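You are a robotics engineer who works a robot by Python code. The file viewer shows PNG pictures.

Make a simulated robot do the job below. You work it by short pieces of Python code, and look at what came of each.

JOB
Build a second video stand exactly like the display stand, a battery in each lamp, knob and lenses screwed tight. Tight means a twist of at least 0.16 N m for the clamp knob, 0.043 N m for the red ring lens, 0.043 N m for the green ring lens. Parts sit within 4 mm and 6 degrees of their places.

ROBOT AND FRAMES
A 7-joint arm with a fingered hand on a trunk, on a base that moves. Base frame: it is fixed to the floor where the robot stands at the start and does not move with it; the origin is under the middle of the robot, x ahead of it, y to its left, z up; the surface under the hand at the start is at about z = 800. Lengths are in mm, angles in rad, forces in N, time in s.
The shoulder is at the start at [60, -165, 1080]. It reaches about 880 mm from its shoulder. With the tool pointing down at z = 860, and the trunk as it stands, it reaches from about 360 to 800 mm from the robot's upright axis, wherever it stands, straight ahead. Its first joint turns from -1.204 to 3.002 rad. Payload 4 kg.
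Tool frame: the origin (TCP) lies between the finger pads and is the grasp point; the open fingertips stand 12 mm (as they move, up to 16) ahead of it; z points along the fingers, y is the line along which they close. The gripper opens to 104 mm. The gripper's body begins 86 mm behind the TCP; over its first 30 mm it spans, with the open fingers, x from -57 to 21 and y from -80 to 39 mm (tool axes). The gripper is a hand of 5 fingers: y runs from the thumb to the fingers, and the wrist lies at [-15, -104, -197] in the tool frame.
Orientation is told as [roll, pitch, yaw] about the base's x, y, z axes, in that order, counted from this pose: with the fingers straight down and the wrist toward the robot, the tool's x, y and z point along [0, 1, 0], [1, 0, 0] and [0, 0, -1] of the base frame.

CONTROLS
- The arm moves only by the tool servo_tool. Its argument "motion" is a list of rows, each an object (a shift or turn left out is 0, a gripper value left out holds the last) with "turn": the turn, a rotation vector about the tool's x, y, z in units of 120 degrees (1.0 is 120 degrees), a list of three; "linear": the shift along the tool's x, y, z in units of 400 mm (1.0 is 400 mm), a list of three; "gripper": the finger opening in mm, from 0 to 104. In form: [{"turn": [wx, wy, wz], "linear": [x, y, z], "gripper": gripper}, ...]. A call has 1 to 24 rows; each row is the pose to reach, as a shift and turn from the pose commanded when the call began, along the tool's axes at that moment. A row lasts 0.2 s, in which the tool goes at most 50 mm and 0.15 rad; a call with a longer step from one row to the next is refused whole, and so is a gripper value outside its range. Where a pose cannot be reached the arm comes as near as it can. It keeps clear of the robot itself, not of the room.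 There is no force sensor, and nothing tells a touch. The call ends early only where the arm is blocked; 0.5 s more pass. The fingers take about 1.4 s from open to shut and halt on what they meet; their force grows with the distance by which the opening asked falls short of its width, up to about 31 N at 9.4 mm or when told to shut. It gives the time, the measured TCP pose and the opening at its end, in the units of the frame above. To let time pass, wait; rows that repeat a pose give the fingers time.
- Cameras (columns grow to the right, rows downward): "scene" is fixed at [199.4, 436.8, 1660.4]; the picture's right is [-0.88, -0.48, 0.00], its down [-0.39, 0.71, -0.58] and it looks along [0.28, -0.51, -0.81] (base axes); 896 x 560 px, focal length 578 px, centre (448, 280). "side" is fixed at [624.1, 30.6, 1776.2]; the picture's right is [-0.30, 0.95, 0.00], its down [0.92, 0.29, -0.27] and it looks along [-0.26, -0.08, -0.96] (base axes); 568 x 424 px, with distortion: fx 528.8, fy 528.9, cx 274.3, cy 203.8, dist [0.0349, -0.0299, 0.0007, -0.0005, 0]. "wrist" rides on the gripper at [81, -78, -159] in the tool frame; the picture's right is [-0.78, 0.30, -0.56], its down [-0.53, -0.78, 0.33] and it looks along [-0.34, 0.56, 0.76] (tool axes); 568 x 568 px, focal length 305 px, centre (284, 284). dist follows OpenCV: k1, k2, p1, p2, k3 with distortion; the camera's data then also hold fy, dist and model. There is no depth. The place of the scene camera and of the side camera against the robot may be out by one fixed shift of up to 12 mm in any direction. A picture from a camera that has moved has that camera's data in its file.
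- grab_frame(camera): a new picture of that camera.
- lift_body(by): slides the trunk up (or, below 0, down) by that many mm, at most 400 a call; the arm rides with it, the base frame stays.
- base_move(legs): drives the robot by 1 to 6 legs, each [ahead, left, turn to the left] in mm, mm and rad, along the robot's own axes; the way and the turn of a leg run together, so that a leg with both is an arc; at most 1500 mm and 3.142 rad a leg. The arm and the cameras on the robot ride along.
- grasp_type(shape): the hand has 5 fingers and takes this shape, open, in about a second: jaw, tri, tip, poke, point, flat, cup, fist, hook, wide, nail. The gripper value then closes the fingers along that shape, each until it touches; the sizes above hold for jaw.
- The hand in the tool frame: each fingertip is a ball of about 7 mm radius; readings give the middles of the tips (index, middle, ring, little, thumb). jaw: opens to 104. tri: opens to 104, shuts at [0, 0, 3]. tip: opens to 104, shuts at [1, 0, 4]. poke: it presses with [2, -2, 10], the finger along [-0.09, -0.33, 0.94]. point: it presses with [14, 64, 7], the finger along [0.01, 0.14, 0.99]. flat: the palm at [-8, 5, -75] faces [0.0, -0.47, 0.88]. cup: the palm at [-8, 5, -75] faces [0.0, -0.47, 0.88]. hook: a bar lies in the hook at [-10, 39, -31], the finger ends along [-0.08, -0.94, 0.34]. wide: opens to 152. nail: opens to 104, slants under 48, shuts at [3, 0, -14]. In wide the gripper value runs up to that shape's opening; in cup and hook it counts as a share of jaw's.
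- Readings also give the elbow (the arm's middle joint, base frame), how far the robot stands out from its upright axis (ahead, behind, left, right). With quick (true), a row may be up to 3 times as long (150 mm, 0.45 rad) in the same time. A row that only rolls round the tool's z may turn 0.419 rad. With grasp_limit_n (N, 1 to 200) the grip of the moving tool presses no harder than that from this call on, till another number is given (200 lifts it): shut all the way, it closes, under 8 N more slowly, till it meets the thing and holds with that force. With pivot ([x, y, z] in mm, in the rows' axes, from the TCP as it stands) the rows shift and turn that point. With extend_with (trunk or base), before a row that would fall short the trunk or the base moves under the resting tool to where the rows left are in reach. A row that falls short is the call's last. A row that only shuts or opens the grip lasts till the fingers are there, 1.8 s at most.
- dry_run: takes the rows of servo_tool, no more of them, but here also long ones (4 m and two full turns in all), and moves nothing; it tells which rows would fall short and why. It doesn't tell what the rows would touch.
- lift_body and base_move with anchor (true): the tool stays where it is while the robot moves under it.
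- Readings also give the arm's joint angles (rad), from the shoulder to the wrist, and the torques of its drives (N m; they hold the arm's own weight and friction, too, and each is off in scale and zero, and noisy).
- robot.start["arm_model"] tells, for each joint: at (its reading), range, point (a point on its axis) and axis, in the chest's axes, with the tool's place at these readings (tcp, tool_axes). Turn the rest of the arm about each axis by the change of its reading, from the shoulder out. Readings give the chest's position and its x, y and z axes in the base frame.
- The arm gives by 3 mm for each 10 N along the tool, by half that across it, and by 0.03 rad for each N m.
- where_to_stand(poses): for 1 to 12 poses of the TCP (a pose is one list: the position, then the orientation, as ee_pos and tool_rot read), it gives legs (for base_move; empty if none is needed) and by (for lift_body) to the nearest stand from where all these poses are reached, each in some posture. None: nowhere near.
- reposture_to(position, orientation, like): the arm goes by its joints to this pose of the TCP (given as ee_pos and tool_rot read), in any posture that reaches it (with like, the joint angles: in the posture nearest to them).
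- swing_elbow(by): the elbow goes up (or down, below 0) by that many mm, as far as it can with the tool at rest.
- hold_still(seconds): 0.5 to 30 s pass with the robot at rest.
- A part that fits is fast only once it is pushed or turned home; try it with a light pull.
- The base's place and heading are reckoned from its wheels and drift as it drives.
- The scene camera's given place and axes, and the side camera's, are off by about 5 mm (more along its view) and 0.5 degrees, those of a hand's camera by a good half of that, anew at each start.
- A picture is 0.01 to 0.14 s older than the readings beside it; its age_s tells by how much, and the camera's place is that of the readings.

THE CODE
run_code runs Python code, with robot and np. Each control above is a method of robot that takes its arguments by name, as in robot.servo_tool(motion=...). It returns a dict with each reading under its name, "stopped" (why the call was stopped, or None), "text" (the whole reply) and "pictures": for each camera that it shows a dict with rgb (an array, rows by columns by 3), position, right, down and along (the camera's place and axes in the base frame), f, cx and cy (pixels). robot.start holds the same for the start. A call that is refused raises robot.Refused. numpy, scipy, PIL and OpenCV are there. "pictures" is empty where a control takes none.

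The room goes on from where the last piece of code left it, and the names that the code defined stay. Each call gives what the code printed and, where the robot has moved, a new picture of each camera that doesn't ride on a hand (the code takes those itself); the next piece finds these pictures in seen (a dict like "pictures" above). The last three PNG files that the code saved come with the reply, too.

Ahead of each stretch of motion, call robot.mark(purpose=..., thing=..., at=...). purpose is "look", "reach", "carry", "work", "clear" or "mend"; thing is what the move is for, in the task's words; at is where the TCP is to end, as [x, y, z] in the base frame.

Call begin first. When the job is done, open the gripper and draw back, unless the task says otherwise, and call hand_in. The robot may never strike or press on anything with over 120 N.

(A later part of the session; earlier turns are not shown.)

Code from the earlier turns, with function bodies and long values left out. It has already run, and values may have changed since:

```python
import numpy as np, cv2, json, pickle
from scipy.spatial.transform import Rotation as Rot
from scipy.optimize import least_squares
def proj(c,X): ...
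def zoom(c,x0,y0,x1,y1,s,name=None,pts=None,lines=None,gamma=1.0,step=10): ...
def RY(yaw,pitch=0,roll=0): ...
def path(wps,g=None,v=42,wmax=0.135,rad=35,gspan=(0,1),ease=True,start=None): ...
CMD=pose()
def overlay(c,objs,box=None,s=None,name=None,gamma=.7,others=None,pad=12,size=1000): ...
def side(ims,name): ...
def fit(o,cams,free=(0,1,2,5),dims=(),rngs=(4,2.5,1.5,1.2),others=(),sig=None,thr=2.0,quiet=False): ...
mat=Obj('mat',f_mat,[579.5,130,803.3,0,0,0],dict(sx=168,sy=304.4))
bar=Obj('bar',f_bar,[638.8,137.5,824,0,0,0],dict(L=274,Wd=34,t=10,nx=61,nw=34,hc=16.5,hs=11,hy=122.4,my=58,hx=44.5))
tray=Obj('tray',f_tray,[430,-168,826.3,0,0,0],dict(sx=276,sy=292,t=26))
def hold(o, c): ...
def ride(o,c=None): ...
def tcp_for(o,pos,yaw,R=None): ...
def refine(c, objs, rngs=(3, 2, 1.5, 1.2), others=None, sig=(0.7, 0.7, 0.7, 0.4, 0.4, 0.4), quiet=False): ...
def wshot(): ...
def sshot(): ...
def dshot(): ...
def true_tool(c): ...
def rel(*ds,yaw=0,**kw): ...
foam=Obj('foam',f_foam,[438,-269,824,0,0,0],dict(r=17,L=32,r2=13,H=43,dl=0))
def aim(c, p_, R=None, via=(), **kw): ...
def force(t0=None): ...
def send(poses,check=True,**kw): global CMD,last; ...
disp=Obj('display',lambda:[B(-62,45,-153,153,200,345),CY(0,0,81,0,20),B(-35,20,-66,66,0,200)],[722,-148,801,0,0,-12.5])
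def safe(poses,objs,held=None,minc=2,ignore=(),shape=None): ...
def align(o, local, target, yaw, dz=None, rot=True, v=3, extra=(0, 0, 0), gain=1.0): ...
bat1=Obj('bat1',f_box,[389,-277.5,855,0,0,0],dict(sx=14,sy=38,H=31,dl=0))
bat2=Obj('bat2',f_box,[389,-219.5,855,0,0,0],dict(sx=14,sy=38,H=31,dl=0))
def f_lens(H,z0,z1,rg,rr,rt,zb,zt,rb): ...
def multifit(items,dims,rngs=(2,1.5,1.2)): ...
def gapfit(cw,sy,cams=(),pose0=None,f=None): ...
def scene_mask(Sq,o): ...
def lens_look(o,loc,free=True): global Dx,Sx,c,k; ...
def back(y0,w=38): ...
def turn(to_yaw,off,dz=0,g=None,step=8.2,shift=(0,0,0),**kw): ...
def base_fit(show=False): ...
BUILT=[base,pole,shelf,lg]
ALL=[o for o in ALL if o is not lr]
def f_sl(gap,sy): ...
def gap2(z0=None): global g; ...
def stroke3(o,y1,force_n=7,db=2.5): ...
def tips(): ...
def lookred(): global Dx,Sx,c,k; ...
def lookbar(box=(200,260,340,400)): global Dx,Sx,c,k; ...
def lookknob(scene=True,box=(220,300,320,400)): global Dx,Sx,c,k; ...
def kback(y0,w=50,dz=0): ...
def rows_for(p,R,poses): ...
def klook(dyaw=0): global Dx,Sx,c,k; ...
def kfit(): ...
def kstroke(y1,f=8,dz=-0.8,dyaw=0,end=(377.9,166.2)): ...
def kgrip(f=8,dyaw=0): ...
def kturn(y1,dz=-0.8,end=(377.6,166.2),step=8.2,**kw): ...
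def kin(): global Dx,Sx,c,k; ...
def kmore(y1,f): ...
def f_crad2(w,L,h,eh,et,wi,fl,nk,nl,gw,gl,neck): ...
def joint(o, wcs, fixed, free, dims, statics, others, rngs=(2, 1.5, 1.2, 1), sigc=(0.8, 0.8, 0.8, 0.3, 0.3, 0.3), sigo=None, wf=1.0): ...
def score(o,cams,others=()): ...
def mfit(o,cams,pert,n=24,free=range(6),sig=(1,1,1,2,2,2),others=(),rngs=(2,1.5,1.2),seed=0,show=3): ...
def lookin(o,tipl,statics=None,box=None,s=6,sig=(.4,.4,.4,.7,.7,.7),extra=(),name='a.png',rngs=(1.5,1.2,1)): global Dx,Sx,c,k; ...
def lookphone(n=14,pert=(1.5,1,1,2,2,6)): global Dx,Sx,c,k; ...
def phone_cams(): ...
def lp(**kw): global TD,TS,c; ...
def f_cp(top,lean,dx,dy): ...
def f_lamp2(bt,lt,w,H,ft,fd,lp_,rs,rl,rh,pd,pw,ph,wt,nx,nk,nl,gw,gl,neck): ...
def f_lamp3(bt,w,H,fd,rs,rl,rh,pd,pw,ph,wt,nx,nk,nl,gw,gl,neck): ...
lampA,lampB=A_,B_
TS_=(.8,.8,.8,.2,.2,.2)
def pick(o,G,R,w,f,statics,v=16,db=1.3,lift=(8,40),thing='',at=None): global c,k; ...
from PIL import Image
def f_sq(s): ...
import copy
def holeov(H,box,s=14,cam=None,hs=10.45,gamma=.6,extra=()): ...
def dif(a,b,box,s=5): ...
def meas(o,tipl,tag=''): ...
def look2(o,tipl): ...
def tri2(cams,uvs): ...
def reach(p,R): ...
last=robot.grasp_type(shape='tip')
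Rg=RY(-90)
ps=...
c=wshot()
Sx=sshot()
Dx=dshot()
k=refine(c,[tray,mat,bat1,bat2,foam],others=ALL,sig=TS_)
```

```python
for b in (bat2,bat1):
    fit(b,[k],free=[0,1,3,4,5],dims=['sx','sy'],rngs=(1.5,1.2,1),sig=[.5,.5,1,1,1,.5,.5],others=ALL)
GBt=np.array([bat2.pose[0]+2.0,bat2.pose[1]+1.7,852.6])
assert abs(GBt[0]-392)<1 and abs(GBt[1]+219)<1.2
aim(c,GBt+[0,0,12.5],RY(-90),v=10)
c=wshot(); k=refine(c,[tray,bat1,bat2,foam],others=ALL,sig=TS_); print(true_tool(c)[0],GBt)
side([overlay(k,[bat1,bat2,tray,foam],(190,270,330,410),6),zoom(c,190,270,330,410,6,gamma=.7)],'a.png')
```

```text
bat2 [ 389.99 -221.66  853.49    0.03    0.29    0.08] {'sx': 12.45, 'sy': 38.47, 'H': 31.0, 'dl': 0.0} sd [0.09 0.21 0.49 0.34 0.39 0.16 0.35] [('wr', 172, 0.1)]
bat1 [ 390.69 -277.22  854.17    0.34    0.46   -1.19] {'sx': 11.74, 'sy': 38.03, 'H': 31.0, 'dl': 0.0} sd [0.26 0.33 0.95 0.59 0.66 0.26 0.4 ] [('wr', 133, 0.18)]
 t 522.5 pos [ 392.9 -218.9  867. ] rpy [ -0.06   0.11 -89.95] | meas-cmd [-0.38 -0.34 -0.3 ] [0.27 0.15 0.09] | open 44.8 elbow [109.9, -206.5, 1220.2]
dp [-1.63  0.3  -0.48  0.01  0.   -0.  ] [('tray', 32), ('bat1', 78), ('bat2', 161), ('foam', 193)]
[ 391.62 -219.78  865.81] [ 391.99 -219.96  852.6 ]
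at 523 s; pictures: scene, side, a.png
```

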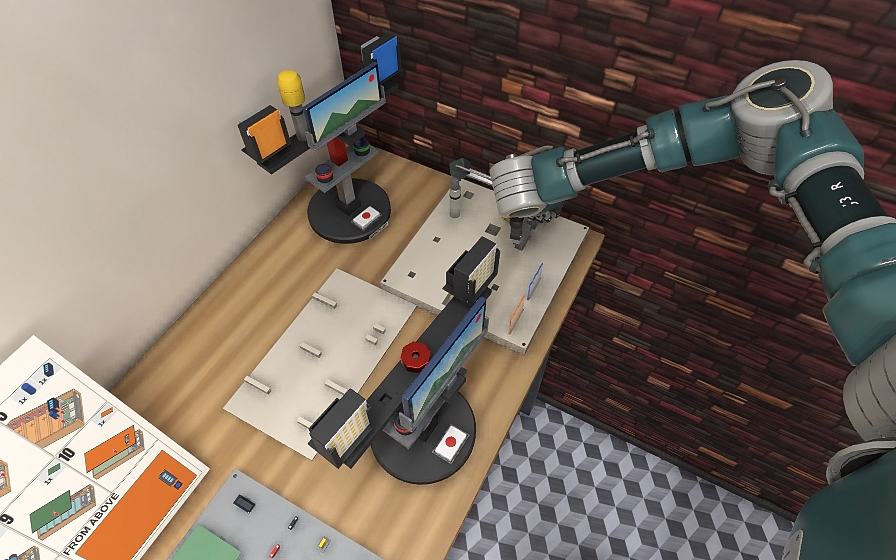

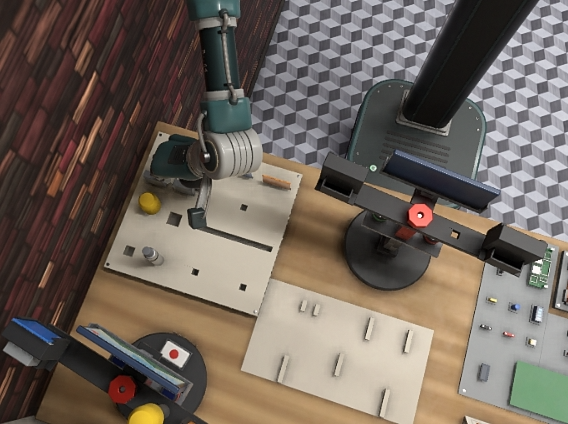

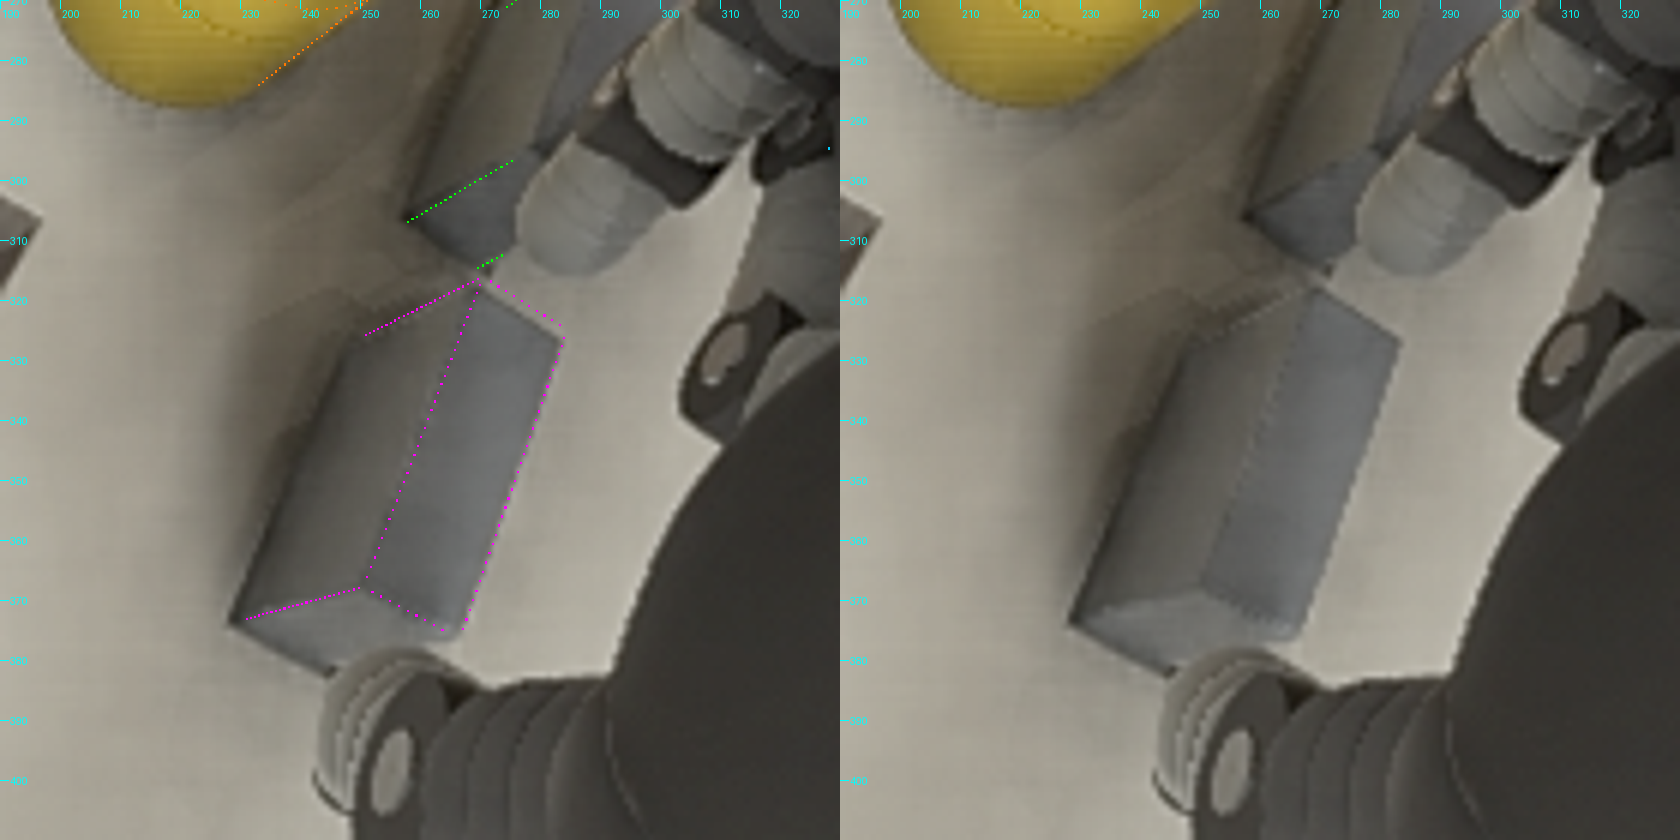

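```python
bat2.dims.update(sx=12.7,sy=37.5); bat2.pose[:]=[390,-221.1,853.6,0,0,0]
bat1.dims.update(sx=12.7,sy=37.5); bat1.pose[:]=[390.3,-277.4,853.8,0,0,0]
TQ0=np.array(last['joint torques'])
rel((.3,.6,-5),(.4,.7,-13.2),v=5)
c=wshot(); k=refine(c,[tray,bat1,bat2,foam],others=ALL,sig=TS_); print(true_tool(c)[0],GBt,force()); tips()
side([overlay(k,[bat1,bat2,tray,foam],(190,270,330,410),6),zoom(c,190,270,330,410,6,gamma=.7)],'a.png')
```

```text
t 523.6 pos [ 394.7 -218.6  852.9] rpy [ -0.06   0.11 -89.95] | meas-cmd [ 1.02 -0.74 -1.2 ] [0.27 0.15 0.09] | open 44.8 elbow [114.4, -204.0, 1213.0]
dp [-1.22  0.56 -0.22  0.51 -0.21  0.  ] [('tray', 30), ('bat1', 49), ('bat2', 176), ('foam', 202)]
[ 393.01 -218.92  853.21] [ 391.99 -219.96  852.6 ] [-1.04  0.57  1.23]
   tips [ -0.1  29.7   5.2  -8.9  -3.8 -46.9   0.1 -31.1   3.2] open 44.8 torq [12.16, -0.77, 6.75, -1.68, -0.64, -0.44, 0.2]
at 524 s; pictures: scene, side, a.png
```

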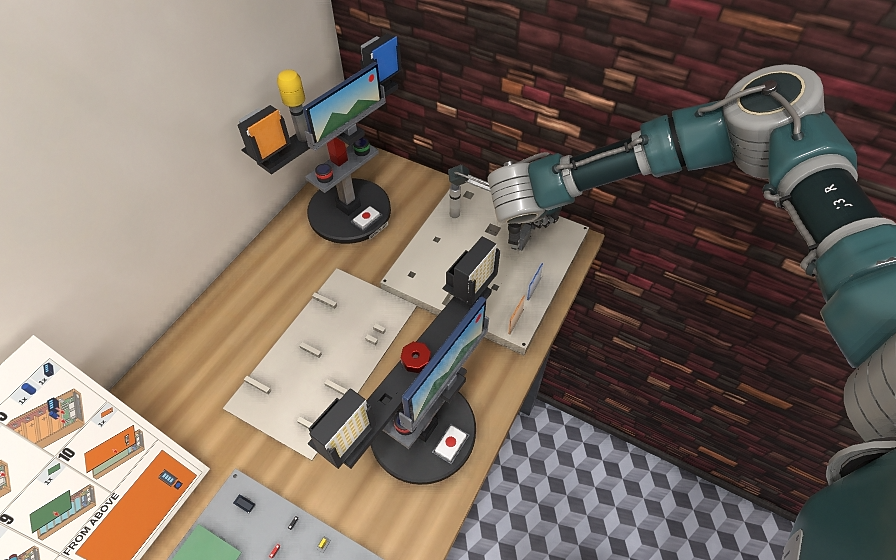

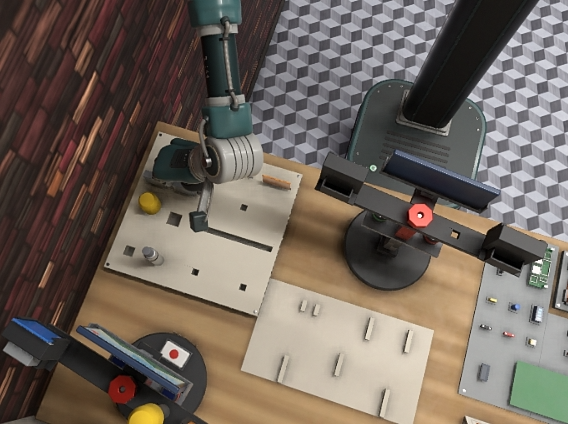

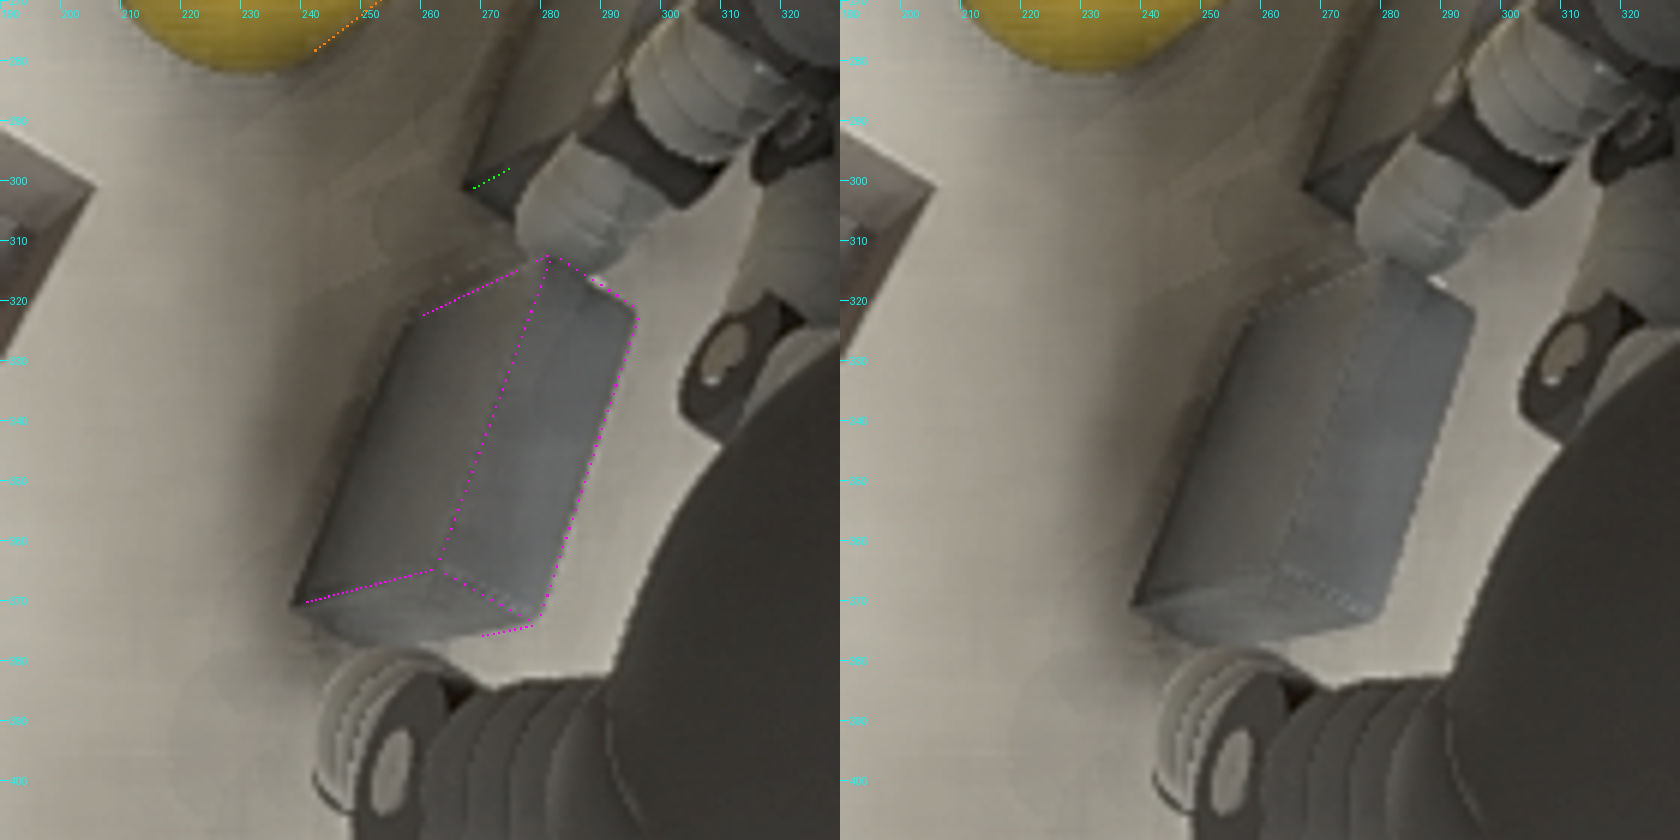

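```python
p=CMD[0]+[-1.0,-1.5,-.8]
send([(p,CMD[1],41),(p,CMD[1],0)],grasp_limit_n=10); tips()
c=wshot(); k=refine(c,[tray,bat1,foam],others=ALL,sig=TS_); fit(bat2,[k],free=range(6),rngs=(2,1.5,1.2),sig=[.7,.7,.3,1.5,1.5,2],others=ALL); hold(bat2,c)
a=overlay(k,[bat1,bat2,tray,foam],(200,270,330,410),6)
ALL.remove(bat2)
robot.mark(purpose='carry',thing='battery',at=[384.0,44.5,1096.0])
rel((0,0,8),(0,0,42),v=12); tips()
c=wshot(); k=refine(c,[tray,bat1,foam],others=ALL+[bat2],sig=TS_); bat2.dims['H']=48; ride(bat2,c)
side([a,overlay(k,[bat1,bat2,tray,foam],(200,270,330,410),6)],'a.png')
zoom(c,210,290,320,400,9,gamma=.7).save('b.png')
```

```text
tips [  0.1  24.1   3.7  -9.   -2.8 -51.8  -0.3 -23.7   3.9] open 37.0 torq [12.24, -0.89, 6.77, -1.16, -0.59, -0.51, 0.16]
dp [-1.02  0.15 -0.44  0.   -0.04 -0.  ] [('tray', 30), ('bat1', 44), ('foam', 204)]
bat2 [ 389.94 -219.56  853.91   -2.86    0.36    1.94] {'sx': 12.7, 'sy': 37.5, 'H': 31.0, 'dl': 0.0} sd [0.46 0.55 0.81 0.98 0.44 0.48] [('wr', 136, 0.12)]
in hand bat2 [-1.93 -0.25 -3.31] [-2.98  0.26 91.83]
 t 526.3 pos [ 395.2 -220.6  893.8] rpy [ -0.06   0.11 -89.95] | meas-cmd [ 2.52 -1.24 -1.5 ] [0.27 0.15 0.09] | open 35.0 elbow [101.5, -211.4, 1225.5]
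   tips [  0.   24.    3.7  -9.5  -2.5 -59.4   0.1 -23.6   1.9] open 35.0 torq [11.66, -1.65, 7.43, -1.59, -0.63, -0.45, 0.12]
dp [-0.43  0.47 -0.66  0.   -0.01  0.08] [('tray', 43), ('bat1', 124), ('foam', 181)]
at 526 s; pictures: scene, side, a.png, b.png
```

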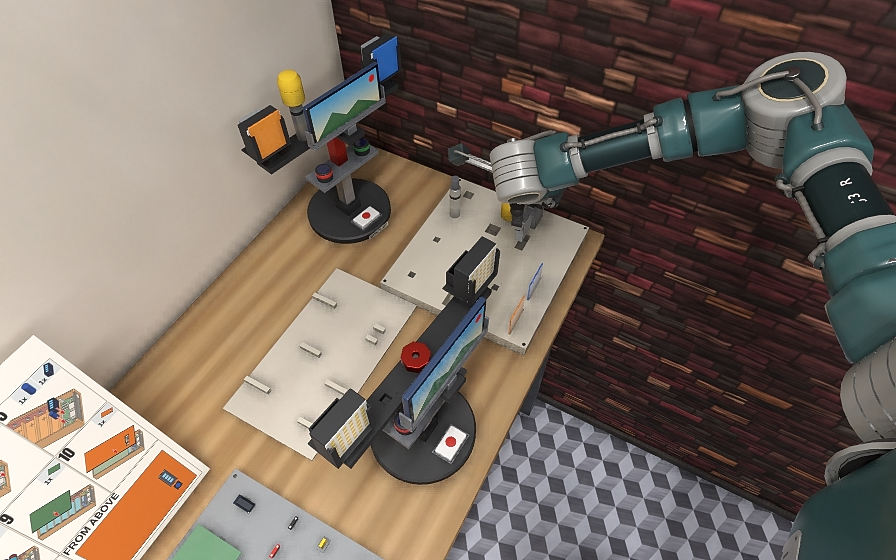

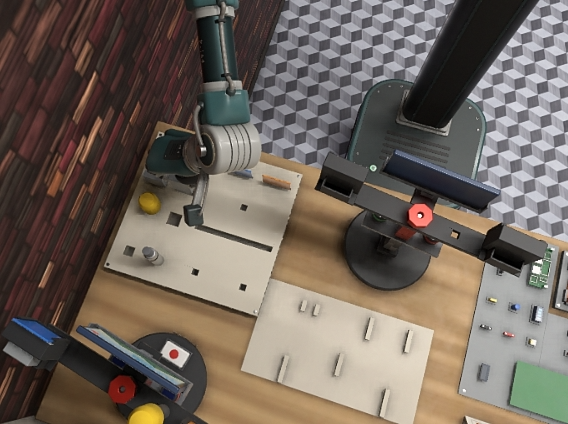

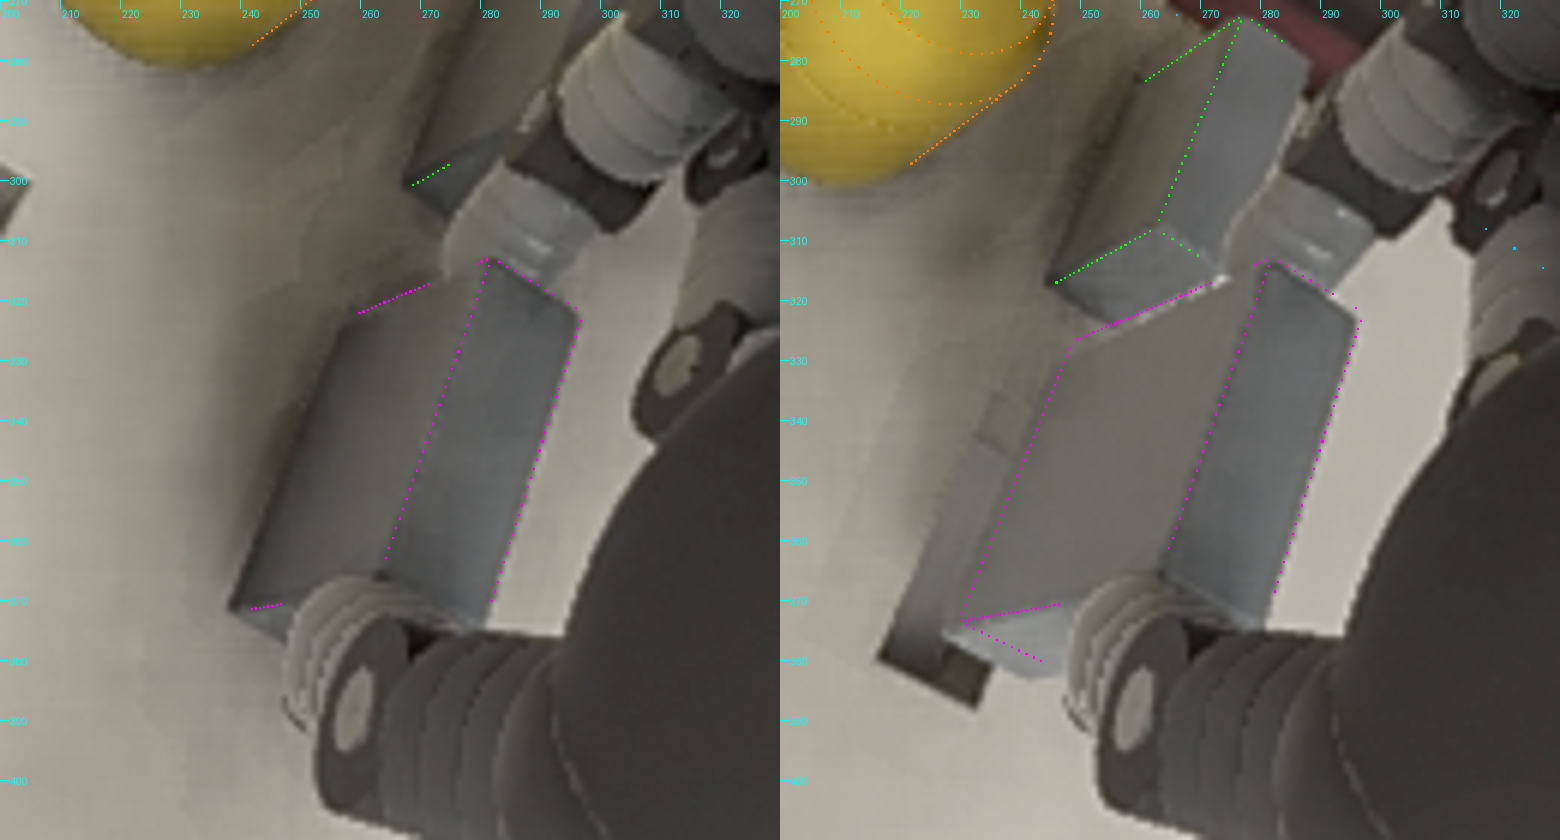

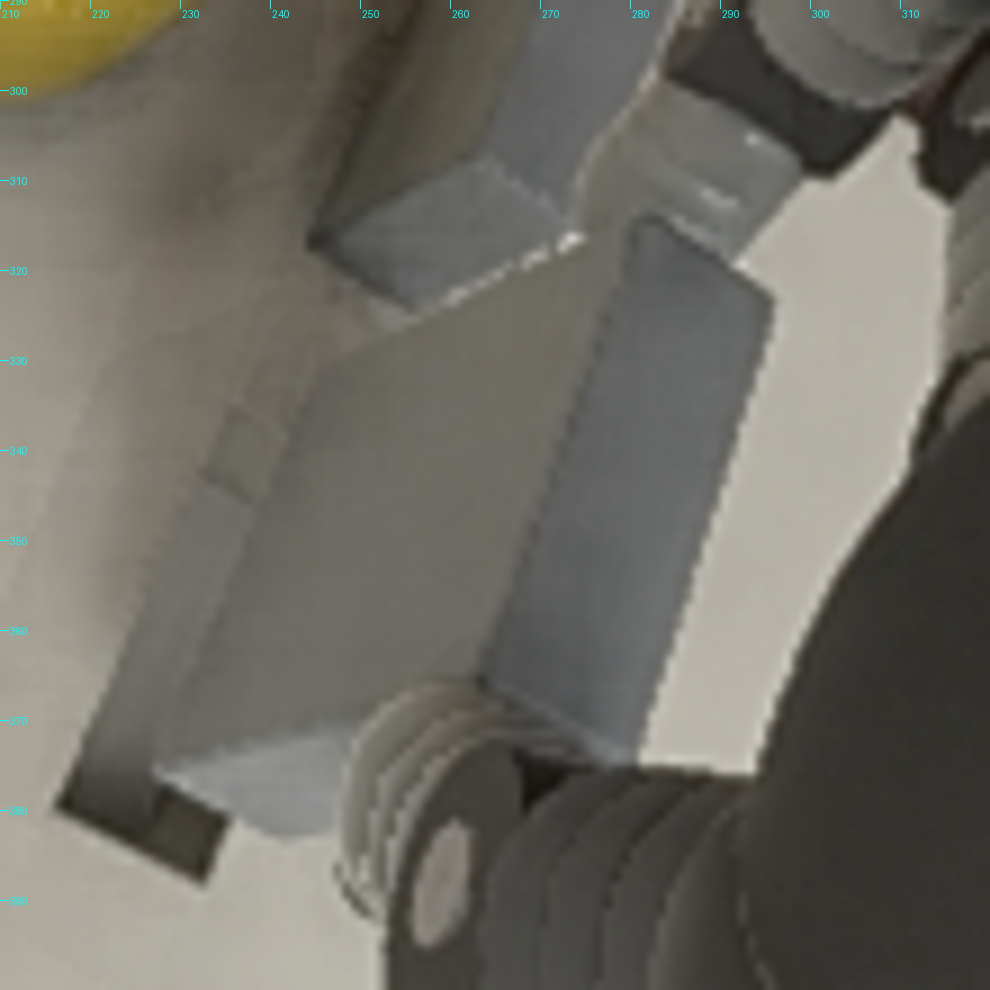

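```python
def cornerfit(o,cam,obs,dims=(),sig=(1.5,1.5,1.5,4,4,4)):
    p0=o.pose.copy(); d0=np.array([o.dims[d] for d in dims],float)
    def f(x):
        o.pose=x[:6].copy()
        for d,v in zip(dims,x[6:]): o.dims[d]=v
        r=[(np.array(proj(cam,o.w([a*o.dims['sx']/2,b*o.dims['sy']/2,-z*o.dims['H']]))).ravel()-np.array(uv))/.5 for (a,b,z),uv in obs]
        return np.r_[np.concatenate(r),(x[:6]-p0)/np.array(sig),(x[6:]-d0)/3]
    r=least_squares(f,np.r_[p0,d0]); f(r.x); print(o.pose,o.dims,np.round(r.fun[:2*len(obs)]*.5,1))
cornerfit(bat2,k,[((1,-1,0),(280.8,312.8)),((-1,-1,0),(296.3,323)),((1,1,0),(263.3,365.5)),((-1,1,0),(280,375.3)),((1,1,1),(226.5,375.3)),((-1,1,1),(241,383.6)),((1,-1,1),(245.3,330))],dims=['H'])
fit(bat2,[k],free=range(6),dims=['H','sx','sy'],rngs=(1.5,1.2,1),sig=[.7,.7,.7,1.5,1.5,1.5,1,.3,.3],others=ALL); hold(bat2,c)
overlay(k,[bat1,bat2],(210,290,320,400),9).save('a.png')
print(foam.pose)
```

```text
[ 392.37 -221.1   894.84    1.76   -1.71    0.11] {'sx': 12.7, 'sy': 37.5, 'H': np.float64(47.71888365275928), 'dl': 0} [ 0.7  0.  -0.3 -0.4 -0.2  0.2 -0.2  0.  -0.2  0.4  0.1 -0.   0.1 -0.2]
bat2 [ 392.2  -220.49  894.88    0.35   -1.23    0.79] {'sx': 13.41, 'sy': 38.54, 'H': 47.71, 'dl': 0.0} sd [0.35 0.44 0.67 0.6  0.48 0.37 0.96 0.16 0.34] [('wr', 163, 0.1)]
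in hand bat2 [-2.21  0.12 -2.36] [ 0.2  -1.31 90.63]
[ 438.81 -269.13  824.      0.      0.      0.  ]
at 526 s; pictures: a.png
```

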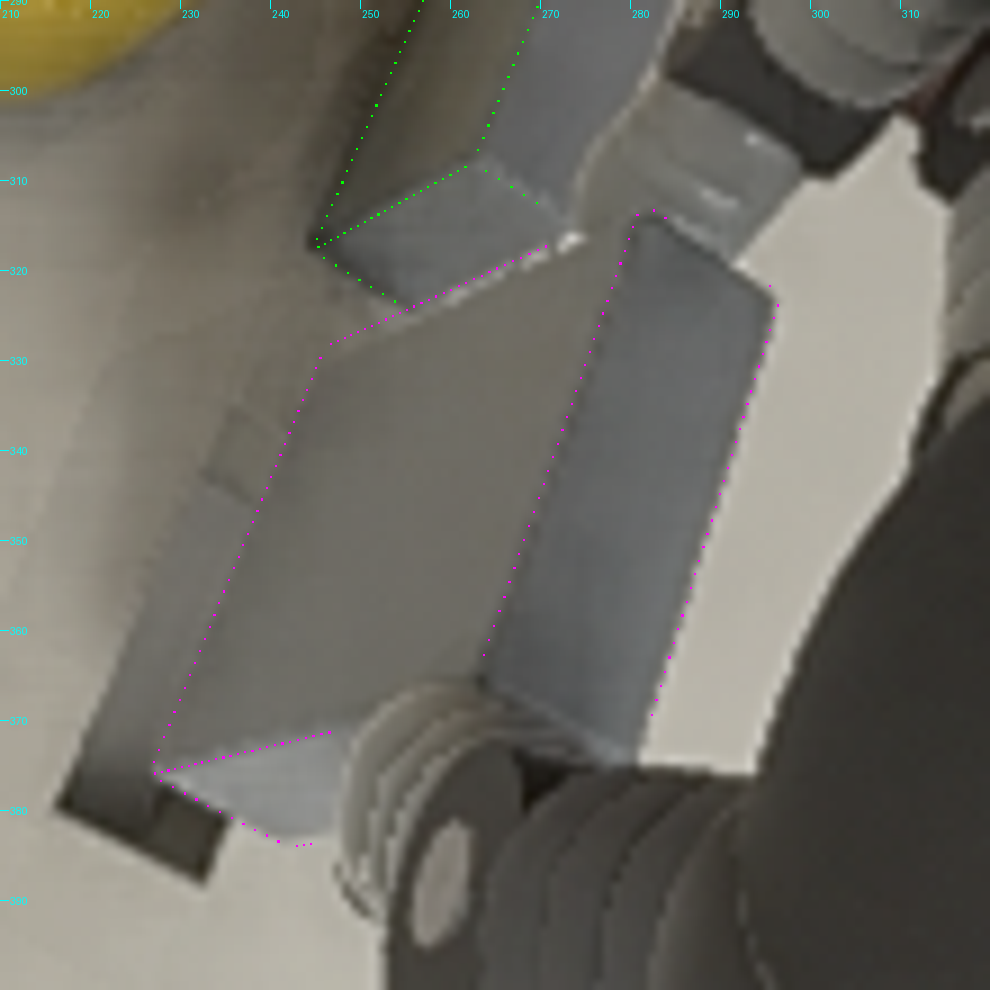

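```python
bat2.dims.update(sx=13.0,sy=37.9,H=47.8); fit(bat2,[k],free=range(6),rngs=(1.5,1.2,1),sig=[.7,.7,.7,1.5,1.5,1.5],others=ALL); hold(bat2,c)
pk=lampB.w([18+5,0,0]); print(pk)
P,R=tcp_for(bat2,[pk[0],pk[1],1081+47.8],-7.1)
tp,tR=true_tool(c); eR=tR@c['cmd'][1].T; e=tp-c['cmd'][0]; print(e,np.degrees(Rot.from_matrix(eR).as_rotvec()))
e=np.array([0.5,-1,-2]); Pc=P-e; Rc=eR.T@R
ps=path([(np.array([398,-205,1010.]),CMD[1]),(np.array([412,-60,1140.]),Rc),(Pc+[12,-6,14],Rc),(Pc,Rc)],v=34)
safe(ps,ALL+BUILT+[disp],held=bat2)
send(ps); TQ0=np.array(last['joint torques'])
c=wshot(); Sx=sshot(); Sx['cam']='scene'; Dx=dshot(); Dx['cam']='side'; D0=Dx
ride(bat2,c); k=refine(c,[lampB,bar,tray],others=BUILT+[bat2,tray]); ride(bat2,c); tips()
Image.fromarray(c['rgb']).resize((1136,1136),Image.LANCZOS).save('b.png')
side([overlay(k,[bat2,lampB,bar],(190,270,340,430),6),zoom(c,190,270,340,430,6,gamma=.6)],'a.png')
```

```text
bat2 [ 393.61 -219.02  897.62   -0.25   -0.93    0.94] {'sx': 13.0, 'sy': 37.9, 'H': 47.8, 'dl': 0.0} sd [0.42 0.54 0.82 0.54 0.25 0.3 ] [('wr', 173, 0.12)]
in hand bat2 [-0.8  -1.36 -5.1 ] [-0.41 -1.01 90.78]
[ 386.16   44.07 1103.37]
[ 1.73 -1.01 -2.78] [0.32 0.17 0.21]
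14 rows; clearance {'bat1': (22.6, 'held', 0), 'lampB': (5.7, 'held', 13)}
dp [-0.47  0.44 -1.69 -0.02 -0.14 -0.06] [('lampB', 569), ('bar', 79), ('tray', 192)]
   tips [  0.   24.    3.7  -9.5  -2.5 -59.4   0.4 -24.6   3.1] open 34.0 torq [14.37, -4.2, 6.66, -3.29, -0.34, -0.79, 0.2]
at 530 s; pictures: scene, side, b.png, a.png
```

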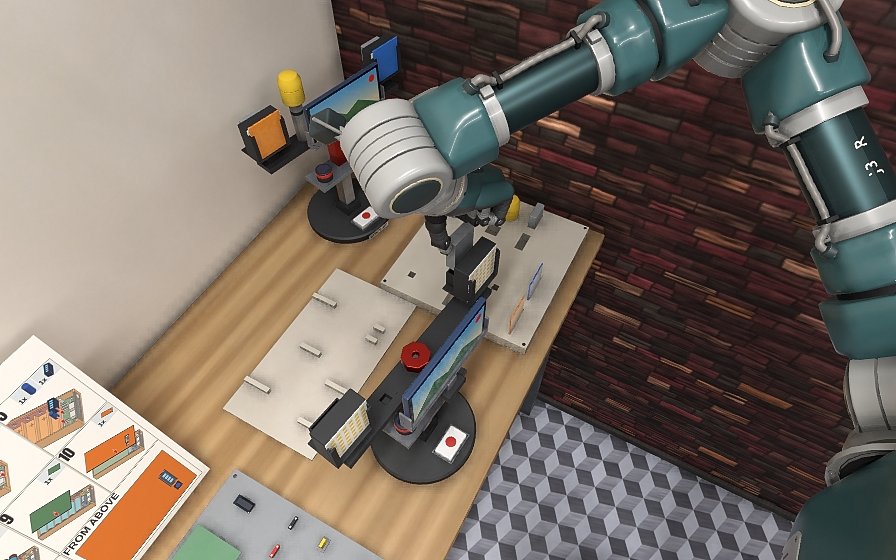

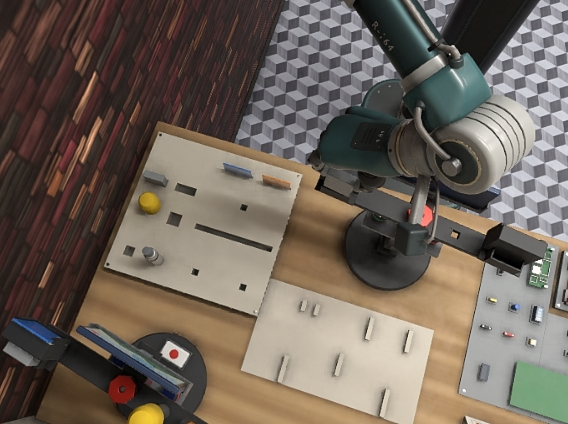

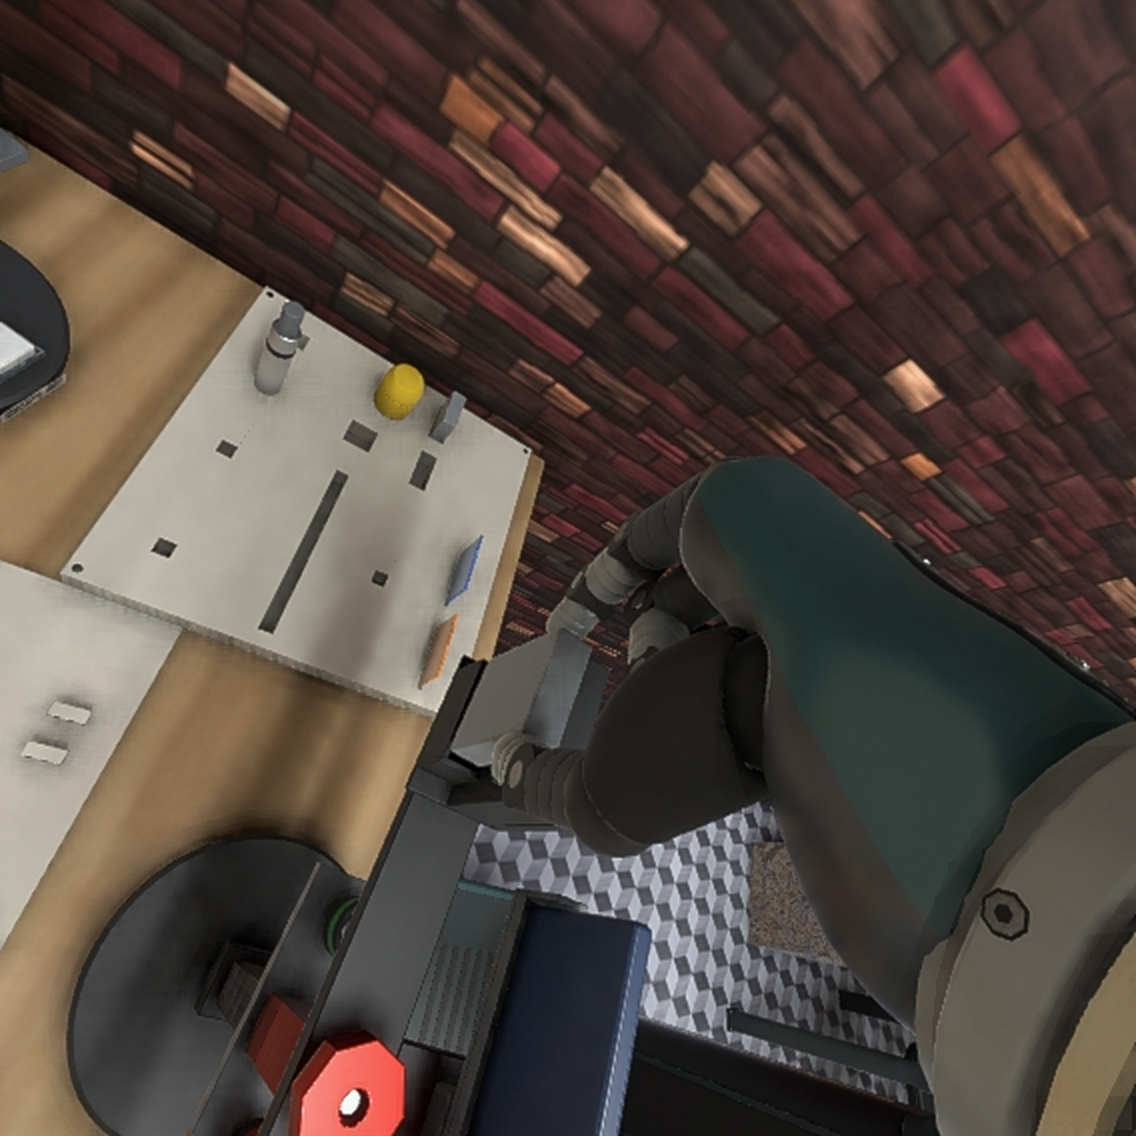

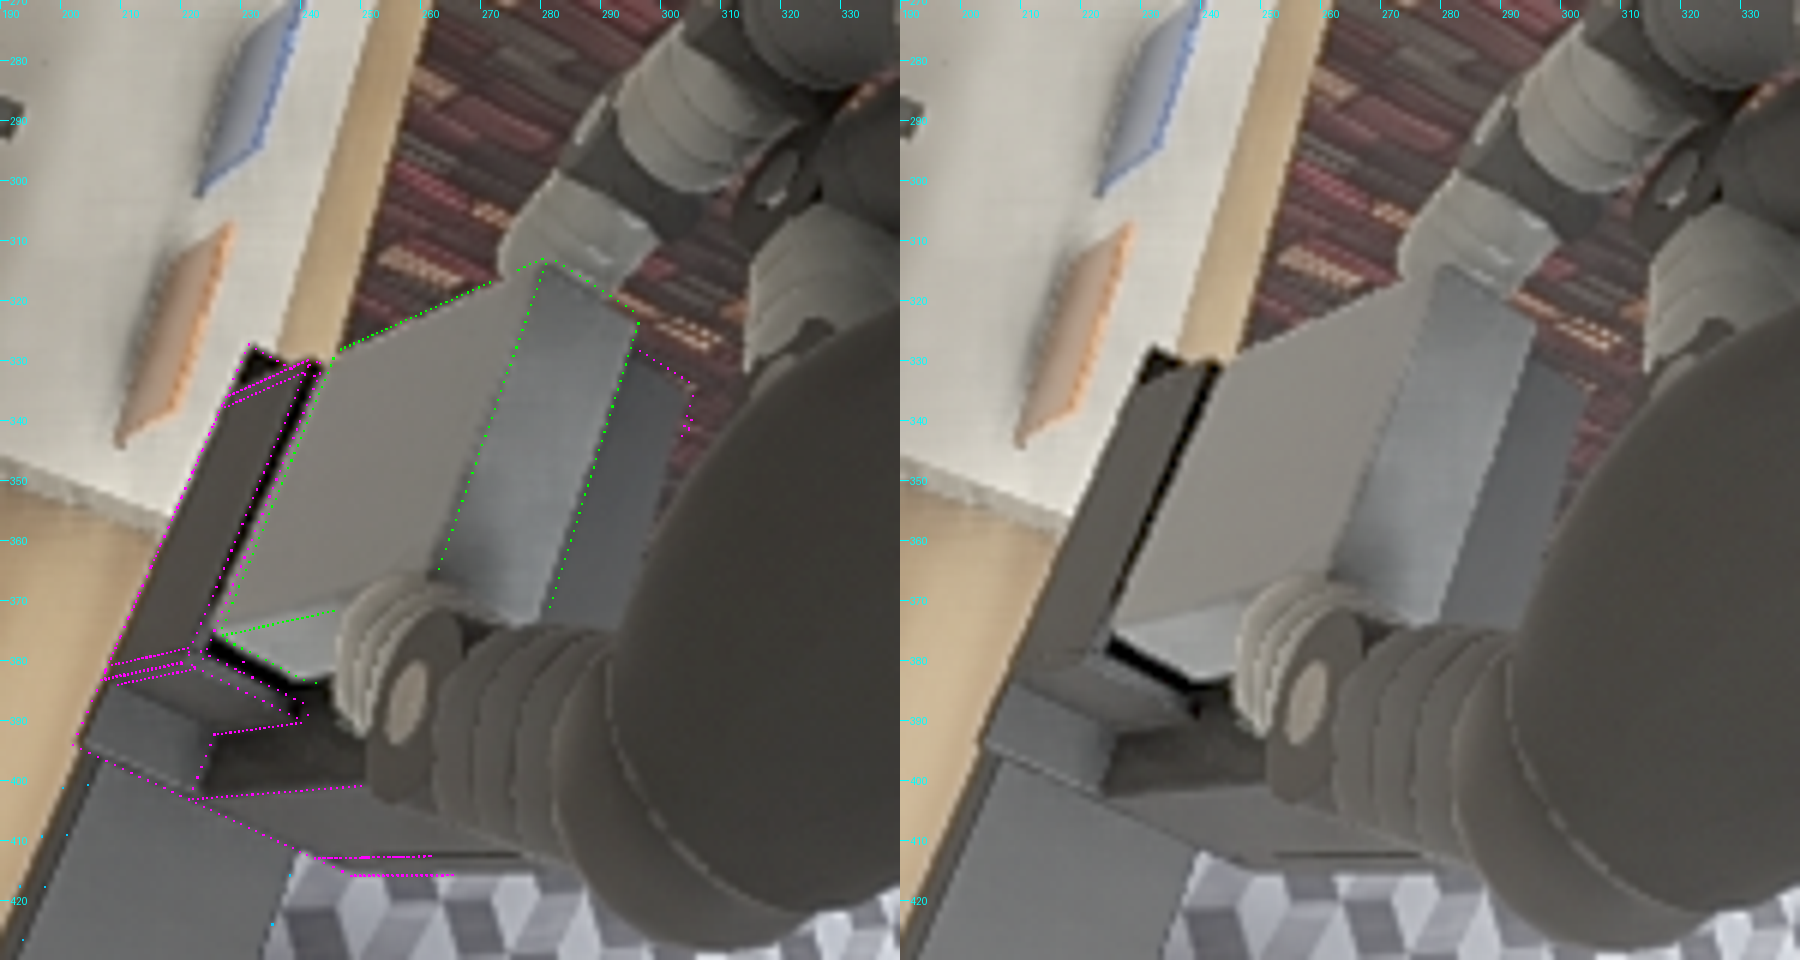

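```python
bat2.dims.update(sx=13.3,sy=38.4,H=48.0)
bat2.inhand=(bat2.inhand[0],np.array([-2.2,0.1,-2.2])); ride(bat2,c)
fit(bat2,[k,Sx],free=range(6),dims=['H','sx','sy'],rngs=(2,1.5,1.2,1),sig=[.7,.5,.7,1.5,1.5,1.5,1,.4,.4],others=BUILT); hold(bat2,c)
Rl,tl=lampB.Rt(); print('bottom in lamp frame',Rl.T@(bat2.w([0,0,-bat2.dims['H']])-tl))
l2=copy.deepcopy(lampB); fit(l2,[k],free=[],dims=['pd','pw','ph','wt'],rngs=(1.5,1.2,1),sig=[1,1,1,1],others=[bat2,l2])
side([overlay(Sx,[bat2,lampB],(435,215,505,300),10,gamma=.6),overlay(k,[bat2,l2],(205,320,265,405),10,gamma=.5)],'a.png')
```

```text
bat2 [ 385.98   44.88 1127.96   -0.62    0.12   -8.53] {'sx': 13.38, 'sy': 37.52, 'H': 50.08, 'dl': 0.0} sd [0.11 0.22 0.21 0.4  0.26 0.22 0.58 0.13 0.22] [('wr', 181, 0.12), ('sc', 108, 0.16)]
in hand bat2 [-1.19 -0.88 -3.04] [-0.55 -0.91 89.51]
bottom in lamp frame [ 22.37   0.18 -25.48]
lampB [ 363.34   46.96 1103.15    0.15   -0.54   -7.22] {'bt': 20.24, 'w': 59.39, 'H': 58.67, 'fd': 6.17, 'rs': 2.39, 'rl': 6.93, 'rh': 50.62, 'pd': 17.57, 'pw': 42.42, 'ph': 25.25, 'wt': 2.11, 'nx': 0.0, 'nk': 16.69, 'nl': 19.72, 'gw': 9.8, 'gl': 16.7, 'neck': 1.0} sd [0.05 0.25 0.28 0.17] [('wr', 547, 0.13)]
at 530 s; pictures: a.png
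```

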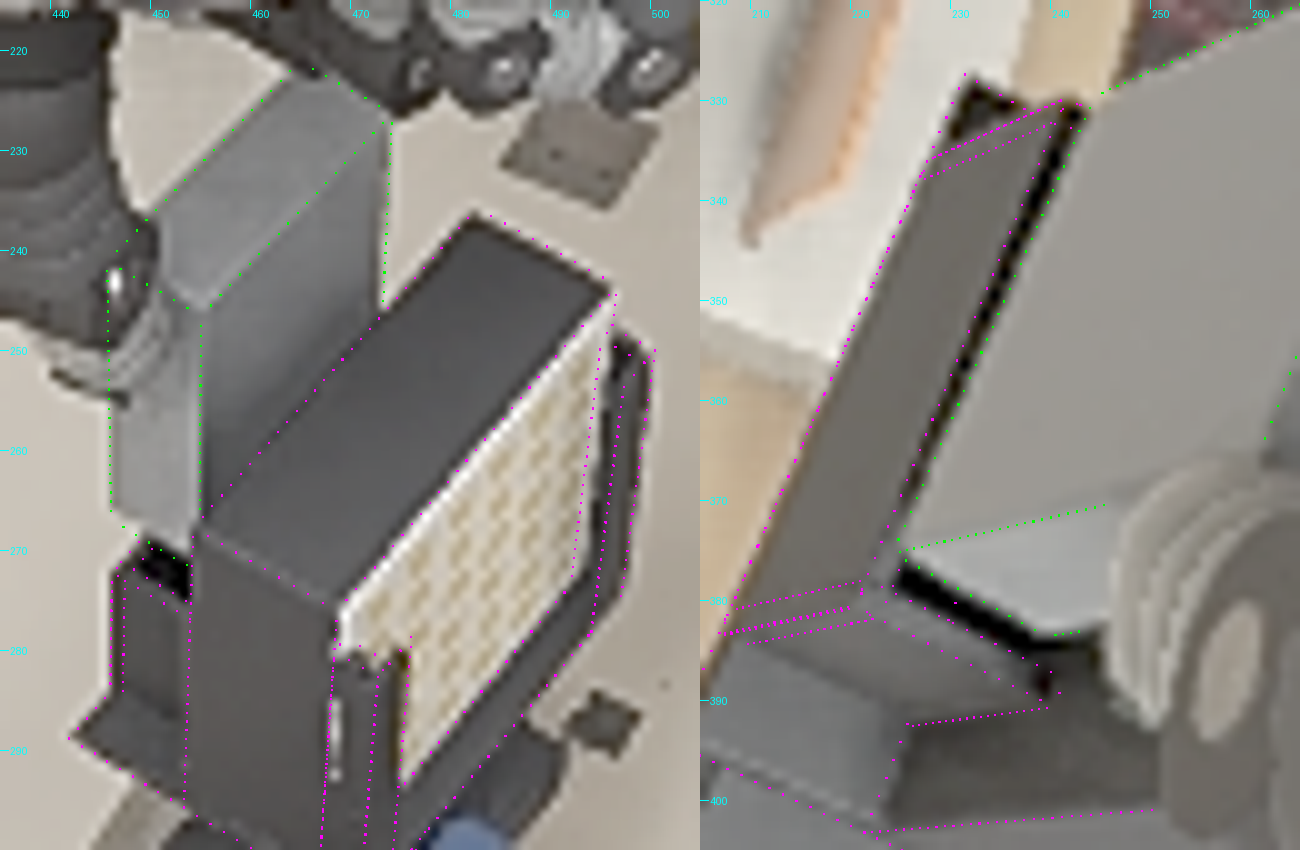

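```python
def batlook(o,L,name='a.png'):
    global c,k,Sx,Dx
    c=wshot(); Sx=sshot(); Sx['cam']='scene'; Dx=dshot(); Dx['cam']='side'
    oth=BUILT+[o,tray,mat]
    ride(o,c); k=refine(c,[L,bar,tray,mat],others=oth,quiet=True); ride(o,c); k=refine(c,[L,bar,tray,mat],rngs=(1.5,1.2,1),others=oth,quiet=True); ride(o,c)
    fit(o,[k]+USEC(),free=range(6),rngs=(2,1.5,1.2,1),sig=[.4,.4,.4,1.5,1.5,1.5],others=BUILT+[o],quiet=True)
    Rl,tl=L.Rt(); tt=true_tool(c); Ro=o.Rt()[0]
    print('top',Rl.T@(o.pose[:3]-tl),'foot',Rl.T@(o.w([0,0,-o.dims['H']])-tl),'rot',np.degrees(Rot.from_matrix(Rl.T@Ro).as_rotvec()),'inhand',tt[1].T@(o.pose[:3]-tt[0]),'\n tcp',tt[0],'cmd',CMD[0],'F',force()); tips()
    u=np.round(np.array(proj(Sx,L.w([10,0,-15]))).ravel()).astype(int)
    side([overlay(k,[o,L],(200,290,320,420),7,gamma=.55),overlay(Sx,[o,L],(u[0]-35,u[1]-45,u[0]+35,u[1]+45),10,gamma=.6)],name)
USEC=lambda:[Sx]
FOOT=np.array([0,0,-50.08])
align(bat2,FOOT,lampB.w([18.0,0,-33]),-7.2,[-3,-6],v=3.5)
batlook(bat2,lampB)
```

```text
correct [-4.43 -0.08 -0.  ] [ 0.59 -0.2   1.33]
 t 531.3 pos [ 383.5   42.3 1118.3] rpy [ -1.09   0.69 -96.72] | meas-cmd [ 1.75 -1.28 -1.37] [0.02 0.41 0.05] | open 33.9 elbow [183.2, -94.0, 1385.6]
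top [19.27 -0.92 16.56] foot [ 18.8   -1.   -33.52] rot [-0.1   0.55 -0.38] inhand [-1.23 -0.79 -2.99] 
 tcp [ 383.27   42.71 1116.87] cmd [ 381.75   43.58 1119.67] F [-1.8   0.42  0.75]
   tips [  0.   24.    3.7  -9.5  -2.5 -59.4   0.4 -24.6   3.1] open 33.9 torq [14.16, -4.19, 6.55, -3.97, -0.41, -0.68, 0.16]
at 531 s; pictures: scene, side, a.png
```

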